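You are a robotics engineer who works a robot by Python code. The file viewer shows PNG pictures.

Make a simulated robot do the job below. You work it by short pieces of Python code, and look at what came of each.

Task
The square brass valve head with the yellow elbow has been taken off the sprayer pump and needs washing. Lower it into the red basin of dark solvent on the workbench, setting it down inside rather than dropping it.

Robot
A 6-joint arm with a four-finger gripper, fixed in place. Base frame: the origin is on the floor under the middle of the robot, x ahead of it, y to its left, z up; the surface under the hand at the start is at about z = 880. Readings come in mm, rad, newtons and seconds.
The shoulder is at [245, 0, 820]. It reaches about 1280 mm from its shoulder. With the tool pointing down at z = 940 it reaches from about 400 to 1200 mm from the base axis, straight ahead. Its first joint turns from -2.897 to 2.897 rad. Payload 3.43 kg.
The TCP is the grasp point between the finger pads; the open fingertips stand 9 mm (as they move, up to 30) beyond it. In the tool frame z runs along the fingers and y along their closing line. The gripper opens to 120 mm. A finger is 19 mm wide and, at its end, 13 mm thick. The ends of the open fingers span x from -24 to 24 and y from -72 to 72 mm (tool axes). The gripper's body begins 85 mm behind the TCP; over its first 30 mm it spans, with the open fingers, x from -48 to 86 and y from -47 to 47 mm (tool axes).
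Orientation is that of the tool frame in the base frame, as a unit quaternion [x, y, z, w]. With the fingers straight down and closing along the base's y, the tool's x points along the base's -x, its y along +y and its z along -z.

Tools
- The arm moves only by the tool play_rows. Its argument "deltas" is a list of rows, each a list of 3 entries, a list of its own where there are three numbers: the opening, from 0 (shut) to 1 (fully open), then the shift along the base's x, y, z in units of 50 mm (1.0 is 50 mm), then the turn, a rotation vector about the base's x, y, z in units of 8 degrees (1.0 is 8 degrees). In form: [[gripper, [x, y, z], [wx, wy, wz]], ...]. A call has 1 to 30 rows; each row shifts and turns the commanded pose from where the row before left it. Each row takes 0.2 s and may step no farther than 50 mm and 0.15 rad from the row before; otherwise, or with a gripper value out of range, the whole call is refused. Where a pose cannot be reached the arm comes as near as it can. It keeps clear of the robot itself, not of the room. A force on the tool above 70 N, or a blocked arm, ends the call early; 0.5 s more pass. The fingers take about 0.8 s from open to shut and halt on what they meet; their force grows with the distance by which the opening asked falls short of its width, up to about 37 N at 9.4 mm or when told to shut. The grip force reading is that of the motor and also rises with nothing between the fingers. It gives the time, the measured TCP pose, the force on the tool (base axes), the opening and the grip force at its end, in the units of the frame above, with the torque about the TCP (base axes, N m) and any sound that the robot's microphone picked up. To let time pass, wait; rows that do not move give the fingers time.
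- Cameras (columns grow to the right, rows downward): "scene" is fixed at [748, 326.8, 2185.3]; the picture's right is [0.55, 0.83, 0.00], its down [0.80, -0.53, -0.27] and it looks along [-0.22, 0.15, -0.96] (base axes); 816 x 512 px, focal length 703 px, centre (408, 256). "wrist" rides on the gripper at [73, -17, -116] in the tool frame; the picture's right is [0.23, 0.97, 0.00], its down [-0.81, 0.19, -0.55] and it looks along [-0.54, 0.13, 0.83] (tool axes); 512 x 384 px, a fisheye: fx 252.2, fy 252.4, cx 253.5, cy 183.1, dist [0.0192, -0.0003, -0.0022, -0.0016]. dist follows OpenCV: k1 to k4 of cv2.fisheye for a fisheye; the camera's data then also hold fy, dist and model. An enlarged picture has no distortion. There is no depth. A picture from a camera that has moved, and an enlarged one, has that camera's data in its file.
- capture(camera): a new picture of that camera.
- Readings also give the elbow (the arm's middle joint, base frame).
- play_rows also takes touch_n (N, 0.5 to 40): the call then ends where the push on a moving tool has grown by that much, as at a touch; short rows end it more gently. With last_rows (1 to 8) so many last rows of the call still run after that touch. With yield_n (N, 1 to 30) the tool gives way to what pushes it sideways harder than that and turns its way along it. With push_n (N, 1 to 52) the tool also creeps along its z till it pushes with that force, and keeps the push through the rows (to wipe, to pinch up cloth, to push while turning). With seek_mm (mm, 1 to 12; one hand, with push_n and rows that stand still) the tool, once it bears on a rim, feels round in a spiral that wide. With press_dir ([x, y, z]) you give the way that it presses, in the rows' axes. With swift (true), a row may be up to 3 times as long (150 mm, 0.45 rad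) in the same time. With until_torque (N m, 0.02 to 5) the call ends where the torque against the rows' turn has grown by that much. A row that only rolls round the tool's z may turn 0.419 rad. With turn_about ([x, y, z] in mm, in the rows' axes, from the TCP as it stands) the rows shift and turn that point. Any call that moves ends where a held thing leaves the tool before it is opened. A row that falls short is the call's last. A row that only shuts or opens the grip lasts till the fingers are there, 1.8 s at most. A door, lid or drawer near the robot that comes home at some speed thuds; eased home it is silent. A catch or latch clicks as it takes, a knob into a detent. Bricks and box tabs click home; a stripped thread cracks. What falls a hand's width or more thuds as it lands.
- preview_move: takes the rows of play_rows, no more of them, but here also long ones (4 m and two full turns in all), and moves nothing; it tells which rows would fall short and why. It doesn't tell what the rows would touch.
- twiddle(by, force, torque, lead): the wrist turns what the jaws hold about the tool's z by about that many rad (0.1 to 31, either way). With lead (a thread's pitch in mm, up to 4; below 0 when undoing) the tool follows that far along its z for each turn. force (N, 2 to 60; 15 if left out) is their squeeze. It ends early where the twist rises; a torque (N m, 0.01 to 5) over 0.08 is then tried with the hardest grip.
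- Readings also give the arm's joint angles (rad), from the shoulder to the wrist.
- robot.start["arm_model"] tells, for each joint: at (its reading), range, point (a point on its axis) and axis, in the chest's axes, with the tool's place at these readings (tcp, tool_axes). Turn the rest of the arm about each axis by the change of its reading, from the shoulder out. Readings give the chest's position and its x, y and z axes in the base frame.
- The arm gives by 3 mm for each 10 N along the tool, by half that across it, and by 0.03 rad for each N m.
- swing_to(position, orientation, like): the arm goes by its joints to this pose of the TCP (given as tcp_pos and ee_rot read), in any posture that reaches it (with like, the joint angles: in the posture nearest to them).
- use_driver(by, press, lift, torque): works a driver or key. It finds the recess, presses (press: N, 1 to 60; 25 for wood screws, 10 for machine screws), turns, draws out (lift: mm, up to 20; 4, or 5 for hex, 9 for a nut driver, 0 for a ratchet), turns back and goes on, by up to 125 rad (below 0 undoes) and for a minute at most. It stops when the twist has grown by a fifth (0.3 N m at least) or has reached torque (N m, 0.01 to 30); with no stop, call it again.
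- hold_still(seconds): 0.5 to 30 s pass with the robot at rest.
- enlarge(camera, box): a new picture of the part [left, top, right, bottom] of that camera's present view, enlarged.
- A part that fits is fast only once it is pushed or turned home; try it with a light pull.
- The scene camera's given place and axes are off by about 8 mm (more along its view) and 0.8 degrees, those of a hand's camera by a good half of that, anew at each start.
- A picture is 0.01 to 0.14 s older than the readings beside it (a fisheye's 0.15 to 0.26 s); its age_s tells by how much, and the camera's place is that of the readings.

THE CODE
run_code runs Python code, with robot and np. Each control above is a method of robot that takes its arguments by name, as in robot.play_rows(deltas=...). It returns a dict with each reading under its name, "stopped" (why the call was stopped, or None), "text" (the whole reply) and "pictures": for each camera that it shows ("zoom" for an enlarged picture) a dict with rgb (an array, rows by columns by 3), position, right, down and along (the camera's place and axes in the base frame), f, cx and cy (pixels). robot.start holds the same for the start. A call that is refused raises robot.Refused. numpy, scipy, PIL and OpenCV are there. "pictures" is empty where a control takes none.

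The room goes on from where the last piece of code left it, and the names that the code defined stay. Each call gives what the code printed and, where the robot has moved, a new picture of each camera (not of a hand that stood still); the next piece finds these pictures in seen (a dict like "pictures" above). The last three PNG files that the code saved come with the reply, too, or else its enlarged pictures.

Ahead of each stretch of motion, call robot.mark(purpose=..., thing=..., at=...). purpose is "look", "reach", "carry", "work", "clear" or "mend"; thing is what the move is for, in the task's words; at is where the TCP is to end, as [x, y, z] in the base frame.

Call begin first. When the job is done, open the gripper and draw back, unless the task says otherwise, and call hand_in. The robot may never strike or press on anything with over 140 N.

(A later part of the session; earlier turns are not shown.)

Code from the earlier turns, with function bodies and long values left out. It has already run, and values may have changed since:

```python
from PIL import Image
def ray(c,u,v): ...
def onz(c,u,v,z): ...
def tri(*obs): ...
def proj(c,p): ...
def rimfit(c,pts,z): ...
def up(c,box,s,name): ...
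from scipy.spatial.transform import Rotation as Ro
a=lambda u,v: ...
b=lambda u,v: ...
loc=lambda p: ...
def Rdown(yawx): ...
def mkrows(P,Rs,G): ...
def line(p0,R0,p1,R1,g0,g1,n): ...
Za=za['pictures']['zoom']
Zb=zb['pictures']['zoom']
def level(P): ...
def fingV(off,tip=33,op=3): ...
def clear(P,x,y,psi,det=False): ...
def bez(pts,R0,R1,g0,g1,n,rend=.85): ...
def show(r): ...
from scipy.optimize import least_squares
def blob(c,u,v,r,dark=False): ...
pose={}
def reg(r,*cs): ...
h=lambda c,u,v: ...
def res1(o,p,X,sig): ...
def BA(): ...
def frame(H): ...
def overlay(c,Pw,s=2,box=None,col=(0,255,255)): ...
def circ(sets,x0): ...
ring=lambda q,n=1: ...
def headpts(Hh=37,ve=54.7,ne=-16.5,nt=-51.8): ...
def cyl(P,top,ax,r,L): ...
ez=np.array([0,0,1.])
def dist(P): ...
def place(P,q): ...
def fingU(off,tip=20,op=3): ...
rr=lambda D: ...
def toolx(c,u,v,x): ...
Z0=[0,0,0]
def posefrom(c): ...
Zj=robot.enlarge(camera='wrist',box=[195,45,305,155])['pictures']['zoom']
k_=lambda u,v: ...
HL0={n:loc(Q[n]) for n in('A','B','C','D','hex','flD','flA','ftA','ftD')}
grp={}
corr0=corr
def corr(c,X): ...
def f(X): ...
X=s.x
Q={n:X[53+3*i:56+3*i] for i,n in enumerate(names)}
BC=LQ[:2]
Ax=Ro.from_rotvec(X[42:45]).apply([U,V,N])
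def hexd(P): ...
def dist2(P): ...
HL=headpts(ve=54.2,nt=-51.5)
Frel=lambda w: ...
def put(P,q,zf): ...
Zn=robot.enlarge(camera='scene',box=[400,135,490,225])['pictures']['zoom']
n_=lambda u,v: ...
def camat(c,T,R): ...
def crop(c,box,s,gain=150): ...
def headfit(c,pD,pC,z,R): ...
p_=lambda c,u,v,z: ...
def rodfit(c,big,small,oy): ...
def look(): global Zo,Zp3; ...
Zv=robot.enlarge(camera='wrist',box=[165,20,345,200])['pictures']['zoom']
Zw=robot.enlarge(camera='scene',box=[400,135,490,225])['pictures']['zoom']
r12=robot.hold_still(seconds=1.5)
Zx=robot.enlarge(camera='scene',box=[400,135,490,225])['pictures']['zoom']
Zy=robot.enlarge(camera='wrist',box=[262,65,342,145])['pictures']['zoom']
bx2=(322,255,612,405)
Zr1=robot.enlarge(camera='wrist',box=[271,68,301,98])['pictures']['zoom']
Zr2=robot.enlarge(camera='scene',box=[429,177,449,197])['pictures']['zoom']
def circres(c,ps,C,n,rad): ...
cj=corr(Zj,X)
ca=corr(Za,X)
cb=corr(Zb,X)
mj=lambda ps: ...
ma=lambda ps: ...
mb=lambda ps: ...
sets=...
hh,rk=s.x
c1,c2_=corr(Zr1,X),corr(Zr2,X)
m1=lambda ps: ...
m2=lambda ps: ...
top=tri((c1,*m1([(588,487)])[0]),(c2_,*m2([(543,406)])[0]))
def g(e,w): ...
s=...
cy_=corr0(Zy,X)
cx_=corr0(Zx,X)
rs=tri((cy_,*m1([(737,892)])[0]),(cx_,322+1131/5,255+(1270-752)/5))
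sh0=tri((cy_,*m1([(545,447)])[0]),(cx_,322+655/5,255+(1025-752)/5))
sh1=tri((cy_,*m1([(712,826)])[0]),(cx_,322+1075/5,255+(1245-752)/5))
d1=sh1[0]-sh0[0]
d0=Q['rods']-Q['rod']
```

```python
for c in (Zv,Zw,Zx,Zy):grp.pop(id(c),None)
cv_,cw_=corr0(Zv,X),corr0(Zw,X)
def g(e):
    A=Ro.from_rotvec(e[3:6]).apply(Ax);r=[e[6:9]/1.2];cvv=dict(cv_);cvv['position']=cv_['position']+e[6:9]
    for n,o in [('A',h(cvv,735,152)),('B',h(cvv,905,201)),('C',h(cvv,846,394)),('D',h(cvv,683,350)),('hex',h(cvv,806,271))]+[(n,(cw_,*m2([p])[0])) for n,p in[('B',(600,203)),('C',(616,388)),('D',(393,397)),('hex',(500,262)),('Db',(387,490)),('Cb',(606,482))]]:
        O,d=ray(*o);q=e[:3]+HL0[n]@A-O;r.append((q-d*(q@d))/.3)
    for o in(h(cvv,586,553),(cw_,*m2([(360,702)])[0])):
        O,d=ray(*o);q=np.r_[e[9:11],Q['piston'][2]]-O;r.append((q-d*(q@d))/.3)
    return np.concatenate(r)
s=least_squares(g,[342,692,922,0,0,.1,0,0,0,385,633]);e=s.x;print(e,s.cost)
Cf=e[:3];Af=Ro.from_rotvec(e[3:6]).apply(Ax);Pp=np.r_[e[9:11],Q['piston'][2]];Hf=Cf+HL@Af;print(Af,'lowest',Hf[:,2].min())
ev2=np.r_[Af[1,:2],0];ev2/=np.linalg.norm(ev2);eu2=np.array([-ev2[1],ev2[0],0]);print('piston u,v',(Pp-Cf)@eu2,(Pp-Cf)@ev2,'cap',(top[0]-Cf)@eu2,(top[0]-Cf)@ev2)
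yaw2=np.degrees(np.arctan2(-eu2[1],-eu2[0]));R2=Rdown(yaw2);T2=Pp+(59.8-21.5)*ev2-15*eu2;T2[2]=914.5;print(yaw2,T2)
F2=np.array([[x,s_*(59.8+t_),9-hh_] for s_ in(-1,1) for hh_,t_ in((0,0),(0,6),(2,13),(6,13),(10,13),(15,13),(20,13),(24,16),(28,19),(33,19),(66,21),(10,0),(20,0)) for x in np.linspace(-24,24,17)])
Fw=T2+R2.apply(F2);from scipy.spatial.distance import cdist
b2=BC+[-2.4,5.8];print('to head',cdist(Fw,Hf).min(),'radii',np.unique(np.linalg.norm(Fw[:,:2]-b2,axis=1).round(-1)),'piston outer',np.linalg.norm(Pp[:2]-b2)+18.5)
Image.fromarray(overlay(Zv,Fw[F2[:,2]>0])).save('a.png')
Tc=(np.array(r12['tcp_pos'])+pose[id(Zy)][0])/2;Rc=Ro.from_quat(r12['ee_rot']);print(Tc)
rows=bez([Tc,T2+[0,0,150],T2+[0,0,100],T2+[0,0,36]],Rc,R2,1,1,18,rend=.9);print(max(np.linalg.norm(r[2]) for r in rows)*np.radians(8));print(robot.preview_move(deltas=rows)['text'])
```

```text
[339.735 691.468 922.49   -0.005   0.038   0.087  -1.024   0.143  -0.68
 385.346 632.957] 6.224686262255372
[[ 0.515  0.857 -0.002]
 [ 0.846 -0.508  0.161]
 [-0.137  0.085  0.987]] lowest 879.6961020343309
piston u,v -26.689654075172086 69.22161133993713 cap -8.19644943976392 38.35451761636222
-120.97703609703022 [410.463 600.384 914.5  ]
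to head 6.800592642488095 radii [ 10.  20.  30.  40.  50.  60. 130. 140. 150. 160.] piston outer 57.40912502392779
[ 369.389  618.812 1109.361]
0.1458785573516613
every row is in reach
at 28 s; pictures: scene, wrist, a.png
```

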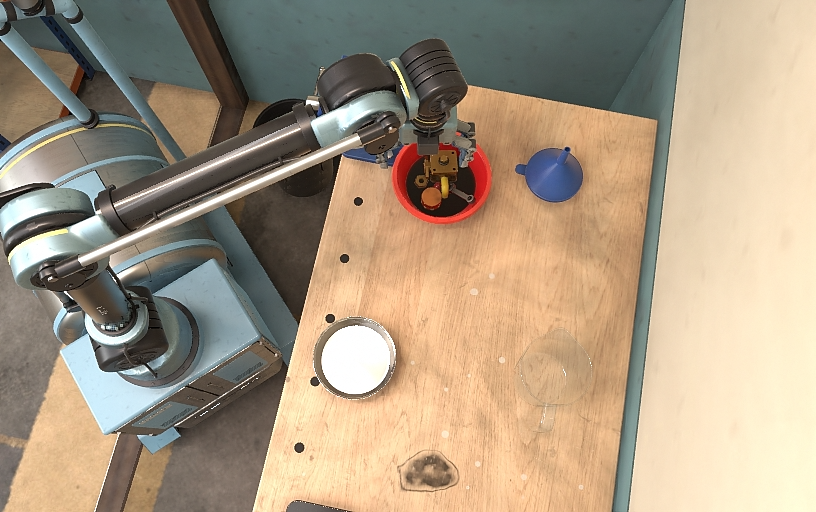

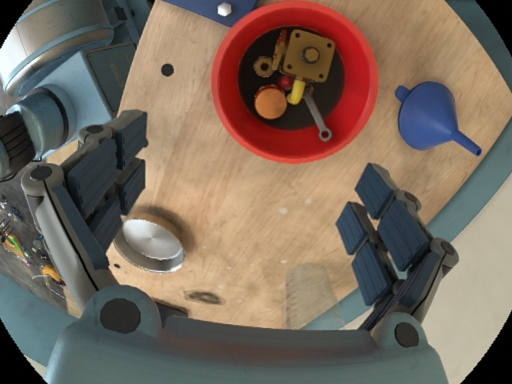

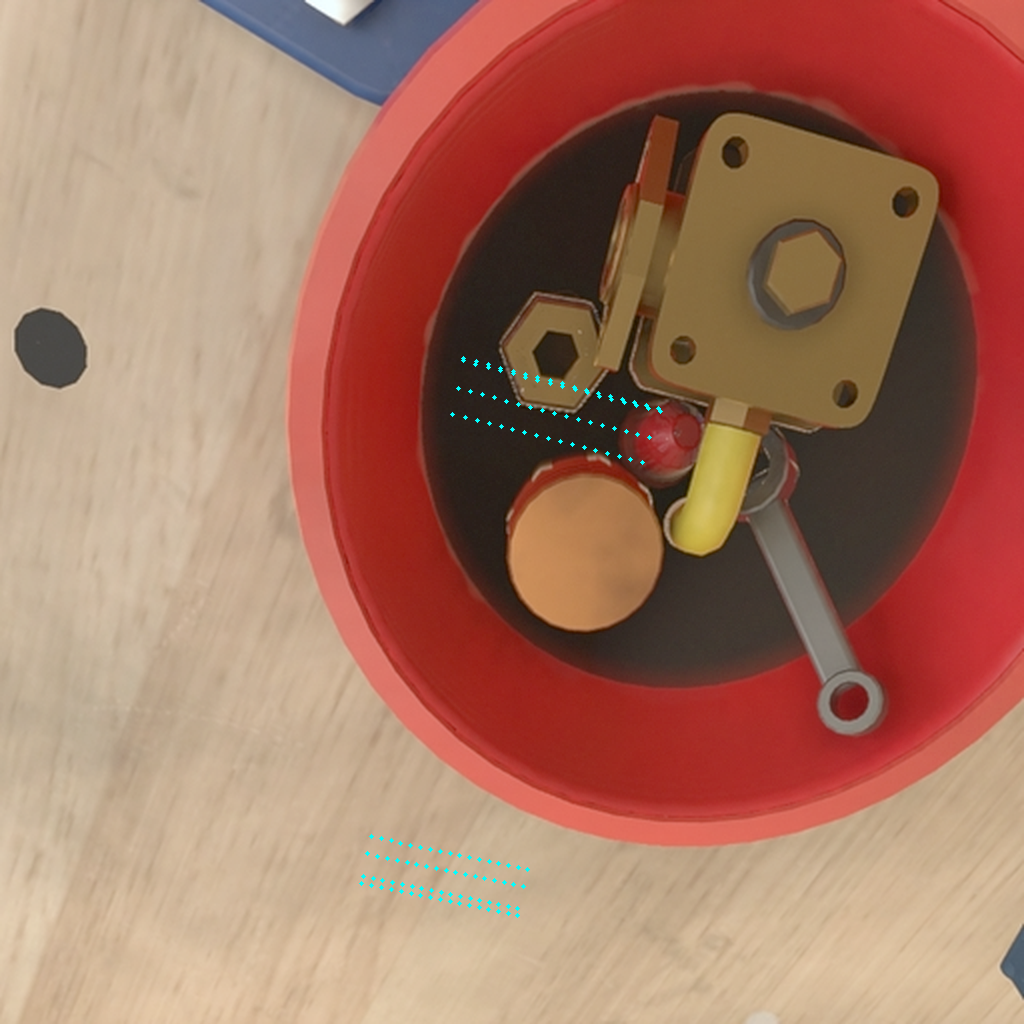

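```python
T2=Pp+(59.8-22.5)*ev2-17*eu2;T2[2]=914.5
robot.mark(purpose='mend',thing='red cap leaning on the piston in the red basin',at=(T2+8*ev2).round(0).tolist())
rows=bez([Tc,T2+[0,0,150],T2+[0,0,100],T2+[0,0,30]],Rc,R2,1,1,18,rend=.9)
r13=robot.play_rows(deltas=rows);print(r13['text'],T2)
Zy2=robot.enlarge(camera='wrist',box=[60,40,300,280])['pictures']['zoom'];pose[id(Zy2)]=posefrom(Zy2);grp.pop(id(Zy2),None);print(pose[id(Zy2)][0])
Zx2=robot.enlarge(camera='scene',box=[385,140,485,240])['pictures']['zoom'];pose.pop(id(Zx2),None);grp.pop(id(Zx2),None)
chk=np.vstack([ring([*Pp,18.5],3),[Cf+HL0[n]@Af for n in HL0]])
Image.fromarray(overlay(Zx2,chk,2,(152,0,664,512))).save('b.png');Image.fromarray(overlay(Zy2,chk)).save('c.png')
```

```text
time_s: 32.2
tcp_pos: [408.9, 602.3, 943.2]
ee_rot: [-0.494, 0.87, 0.003, 0.0]
contact_force: [-0.2, 0.8, -0.3]
torque: [-0.03, -0.01, -0.01]
grip_width: 119.5
grasp_force: 0.1
joint angles: [-1.328, 0.187, 0.0, 1.841, -0.009, 1.564, 0.295]
elbow: [264.2, 89.0, 1310.6]
joints allow a turn about the tool's z of: [2.618, -3.142]
chest position: [256.2, 0.7, 816.9]
chest axes: [[0.9999, 0.0, -0.0133], [0.0, 1.0, -0.0001], [0.0133, 0.0001, 0.9999]] [408.577 599.184 914.5  ]
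[409.346 598.307 944.136]
at 32 s; pictures: scene, wrist, b.png, c.png
```

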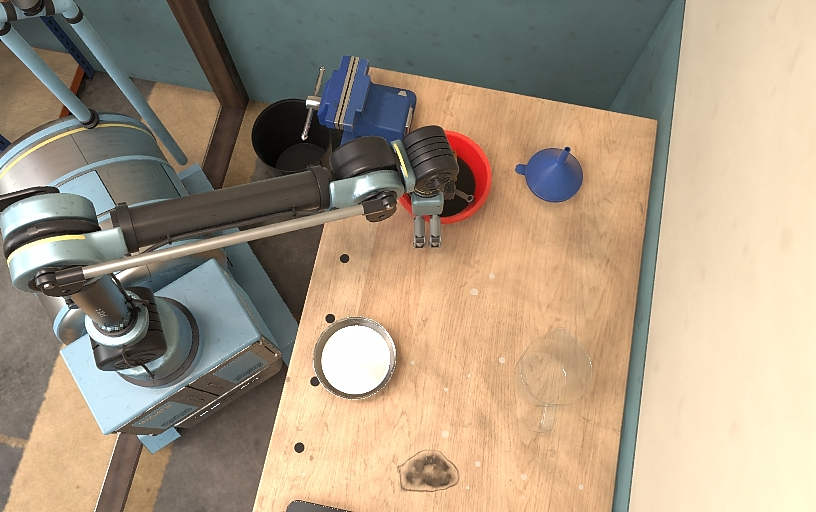

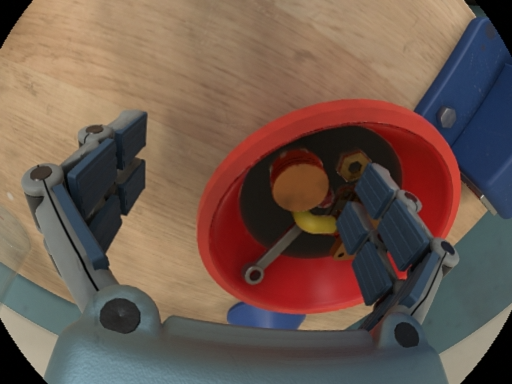

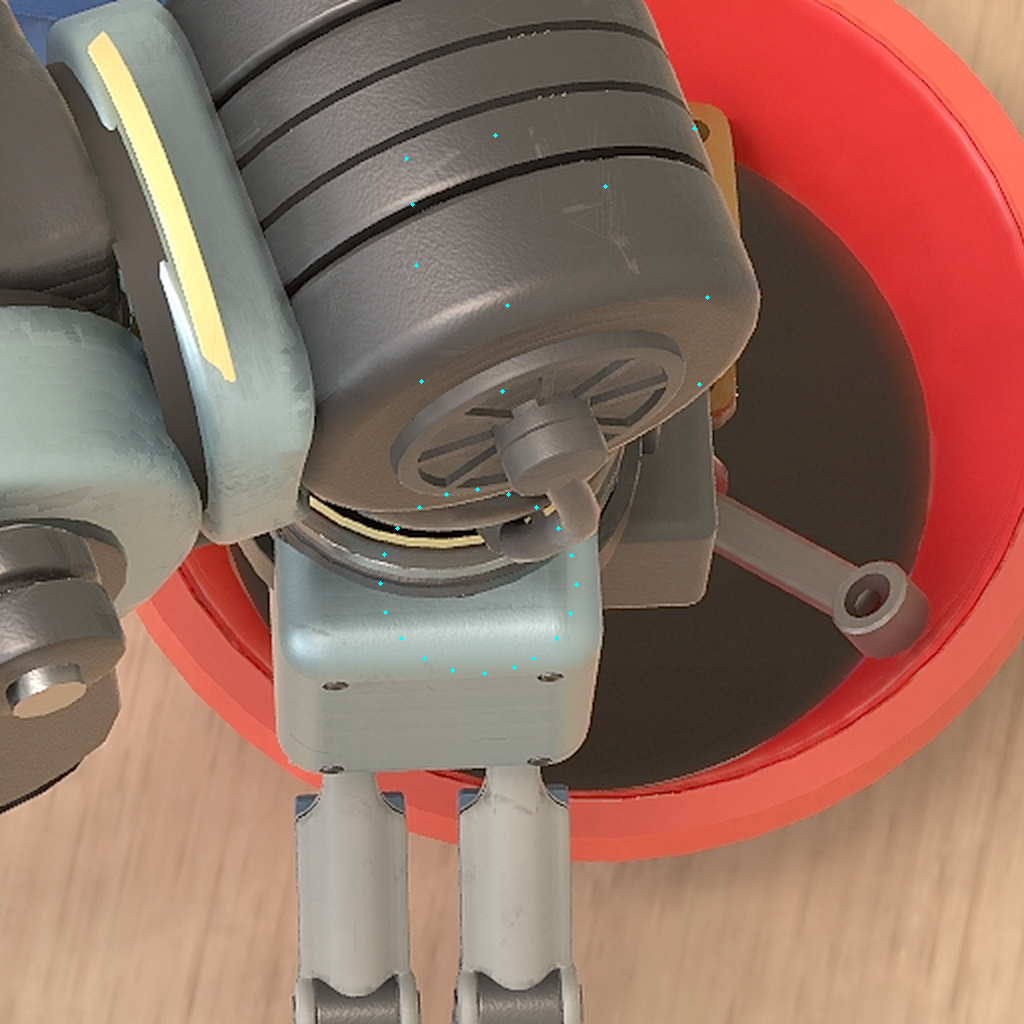

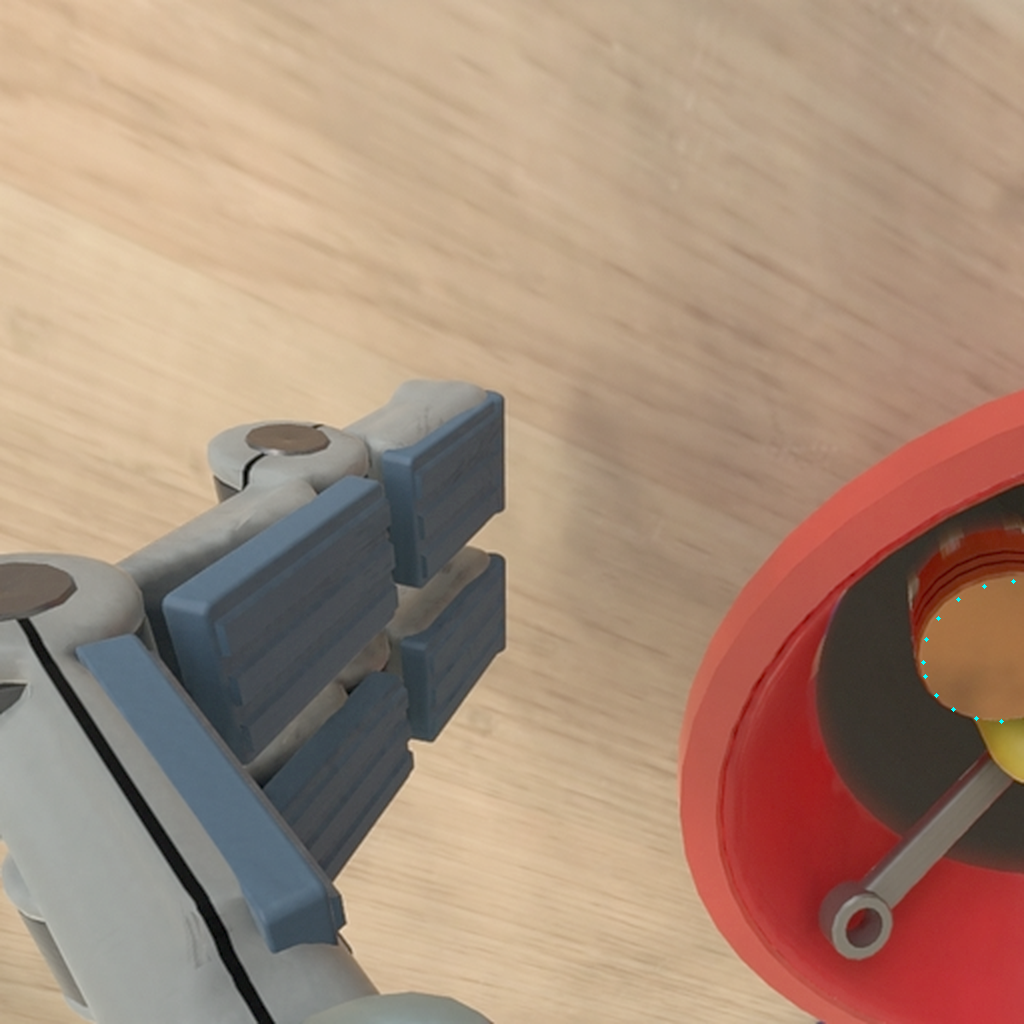

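```python
keep=[]
def wz(box):
    c=robot.enlarge(camera='wrist',box=box)['pictures']['zoom'];pose[id(c)]=posefrom(c);grp.pop(id(c),None);keep.append(c);return c
Zy3=wz([260,135,390,265]);T3,R3=pose[id(Zy3)]
Image.fromarray(overlay(Zy3,np.vstack([chk,top[0],T3+R3.apply(F2[(F2[:,2]>6)&(F2[:,1]>0)])-30*ez]))).save('c.png')
Image.fromarray(crop(wz([295,170,355,230]),(0,0,512,512),2,110)).save('b.png')
```

```text
at 32 s; pictures: c.png, b.png
```

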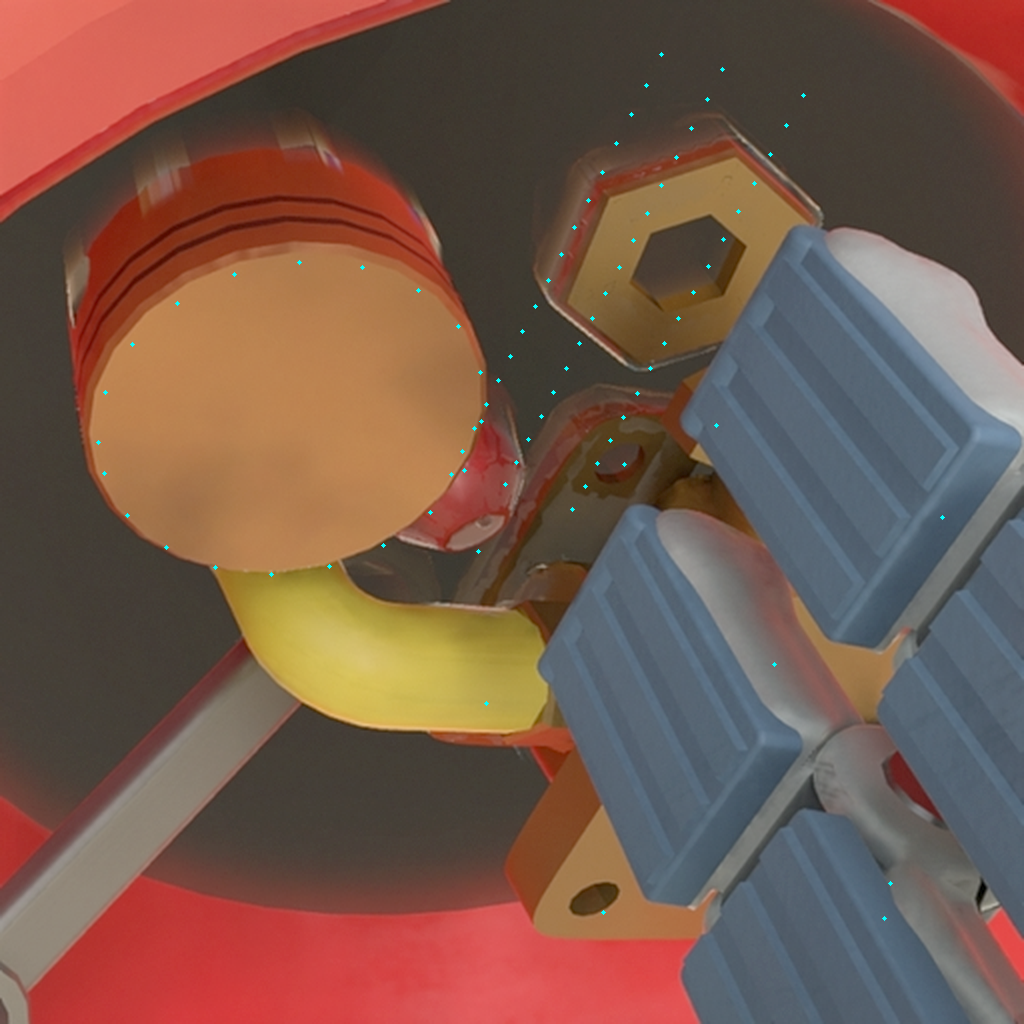

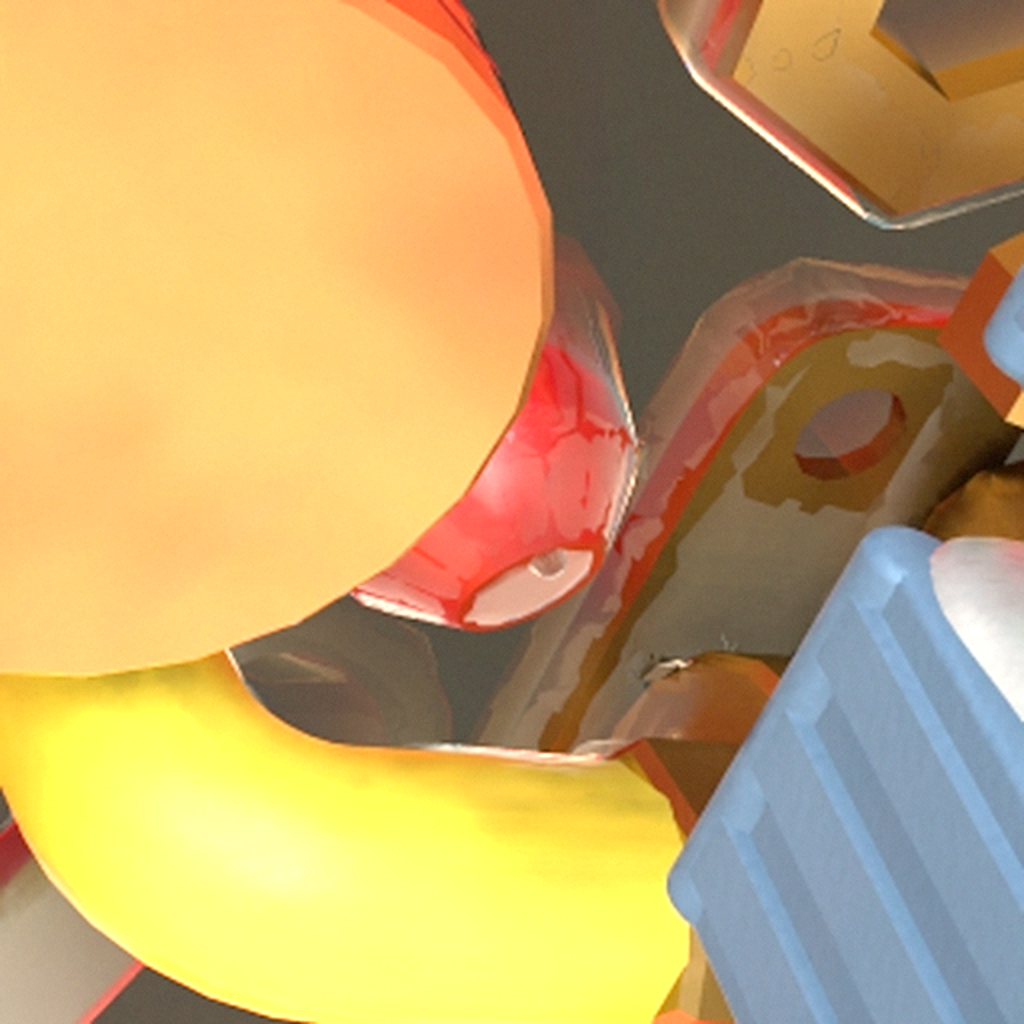

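```python
cc3=corr0(Zy3,X);pp=onz(*h(cc3,286,403),Pp[2]);print('piston in tool',R3.inv().apply(pp-T3))
rows=[[1,[0,0,-d/50],Z0] for d in(4,5,5,5,5,4,2)]+[[1,(ev2*d/50).tolist(),Z0] for d in(1.5,1.5,1.2,1.2,1,.8,.5)]
r14=robot.play_rows(deltas=rows,touch_n=2.5);print(r14['text'])
Zy3=wz([280,150,410,280]);print(pose[id(Zy3)][0])
Image.fromarray(overlay(Zy3,np.vstack([chk,top[0]]))).save('c.png')
```

```text
piston in tool [-14.717  36.889  31.258]
time_s: 35.2
tcp_pos: [415.2, 598.0, 913.9]
ee_rot: [-0.492, 0.87, 0.003, 0.0]
contact_force: [0.2, -0.9, -0.5]
torque: [-0.01, 0.04, 0.0]
grip_width: 119.5
grasp_force: 0.3
joint angles: [-1.316, 0.201, 0.0, 1.908, -0.009, 1.564, 0.284]
elbow: [269.9, 96.2, 1308.9]
joints allow a turn about the tool's z of: [2.618, -3.142]
chest position: [256.2, 0.7, 816.8]
chest axes: [[0.9999, 0.0, -0.0133], [0.0, 1.0, -0.0001], [0.0133, 0.0001, 0.9999]]
[416.779 596.511 915.044]
at 35 s; pictures: scene, wrist, c.png
```

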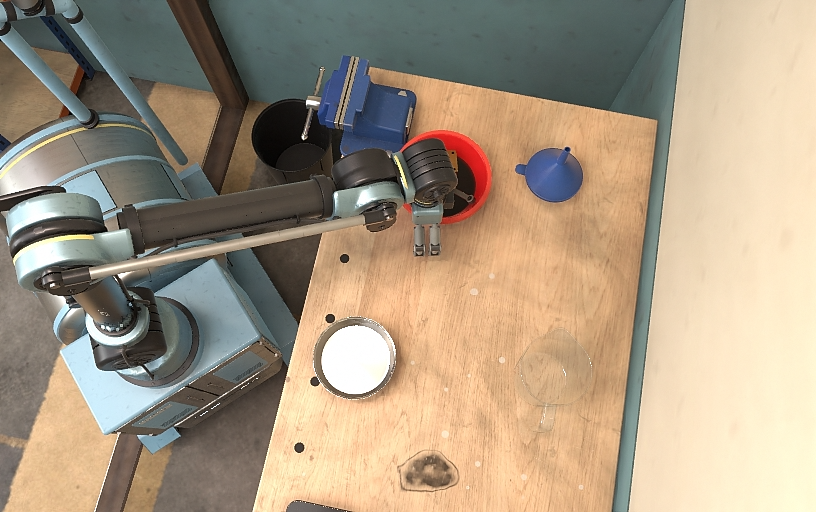

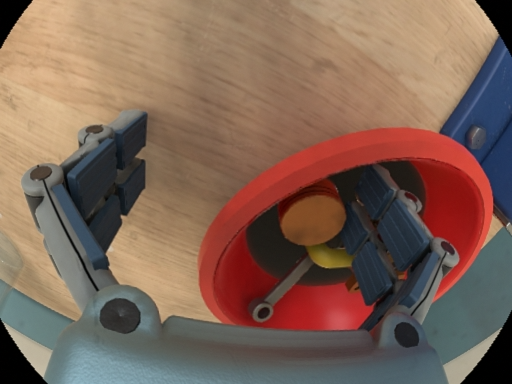

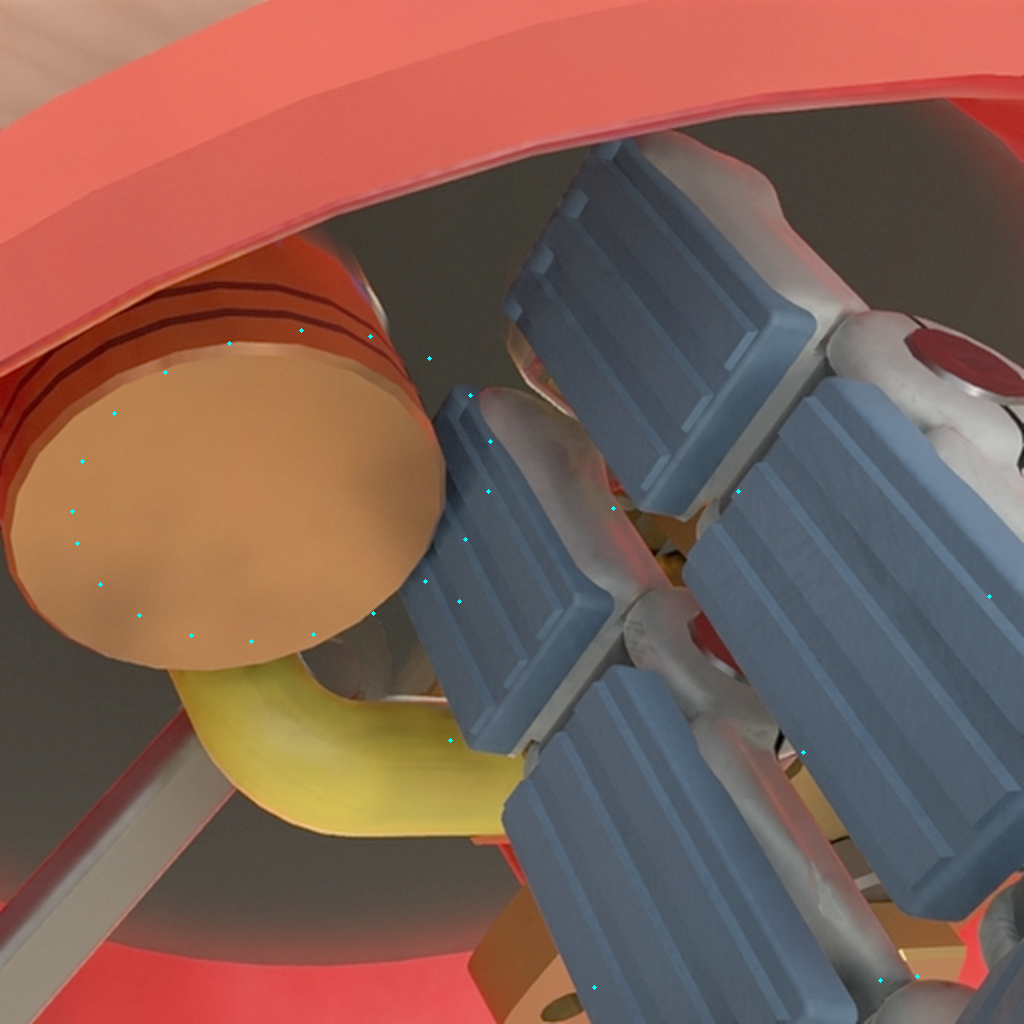

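```python
Tc=T2+7.7*ev2;Te=np.array([395,672,1110.])
robot.mark(purpose='clear',thing='red basin',at=Te.tolist())
p1=Tc-2*ev2+[0,0,1]
rows=[[1,((p1-Tc)/50).tolist(),Z0]]+bez([p1,p1+[0,0,90],p1+[0,0,130],p1+[0,0,160],Te],R2,R2,1,1,13)
r15=robot.play_rows(deltas=rows);print(r15['text'])
Wf=robot.capture(camera='wrist')['pictures']['wrist'];pose[id(Wf)]=posefrom(Wf);grp.pop(id(Wf),None)
u,v=[int(k) for k in proj(corr0(Wf,X),top[0])]
Zr3=wz([u-30,v-30,u+30,v+30]);Zr4=robot.enlarge(camera='scene',box=[429,177,449,197])['pictures']['zoom'];pose.pop(id(Zr4),None);grp.pop(id(Zr4),None)
Image.fromarray(crop(Zr3,(0,0,512,512),2,130)).save('a.png');Image.fromarray(crop(Zr4,(152,0,664,512),2,150)).save('b.png')
```

```text
time_s: 38.4
tcp_pos: [396.0, 673.1, 1109.4]
ee_rot: [-0.494, 0.869, 0.004, 0.002]
contact_force: [0.5, -0.1, -0.6]
torque: [0.0, -0.03, -0.02]
grip_width: 119.5
grasp_force: 0.0
joint angles: [-1.377, 0.3, 0.0, 1.429, -0.012, 1.56, 0.346]
elbow: [272.4, 144.6, 1297.5]
joints allow a turn about the tool's z of: [2.618, -3.316]
chest position: [256.1, 0.7, 816.9]
chest axes: [[0.9999, 0.0, -0.0132], [0.0, 1.0, -0.0001], [0.0132, 0.0001, 0.9999]]
at 38 s; pictures: scene, wrist, a.png, b.png
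```

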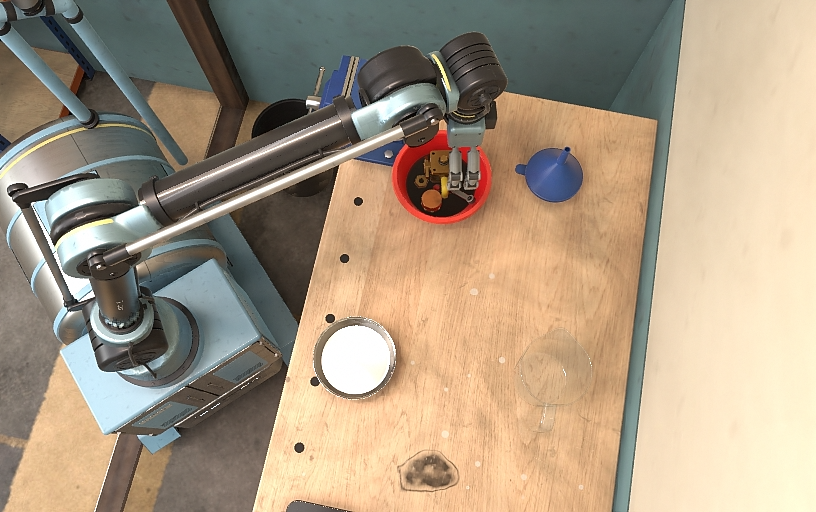

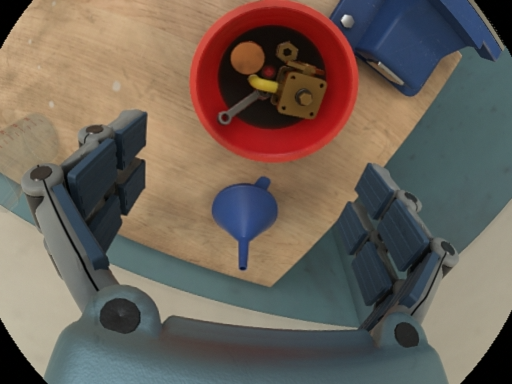

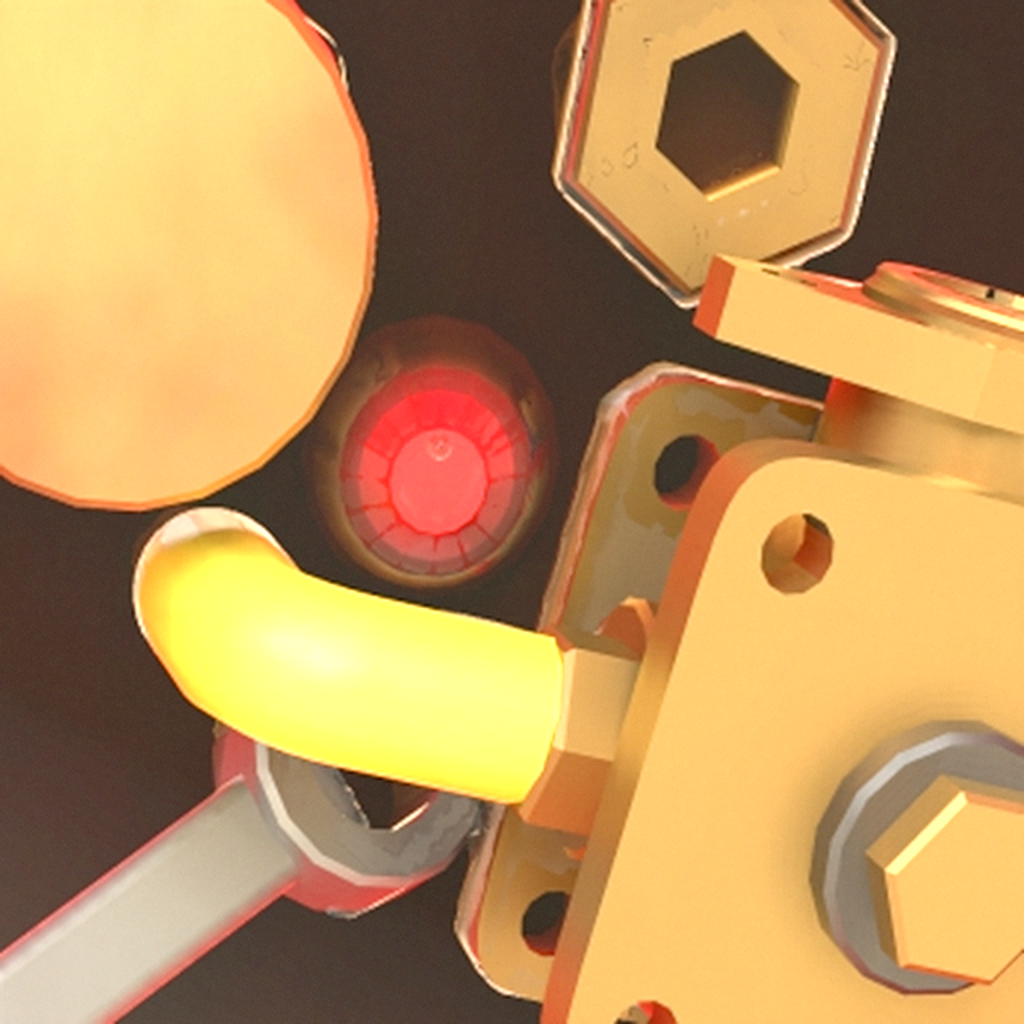

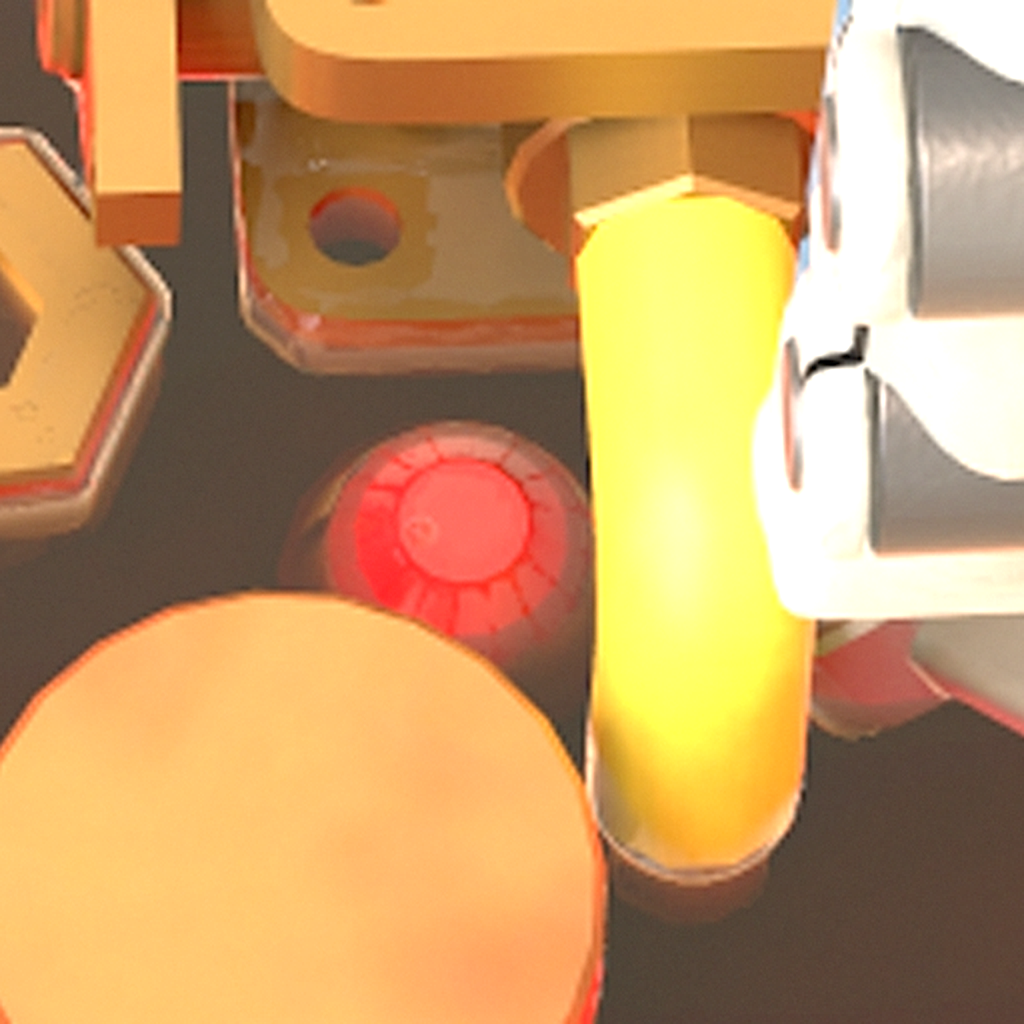

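Request:
hand_in()

```text
Handed in.
```

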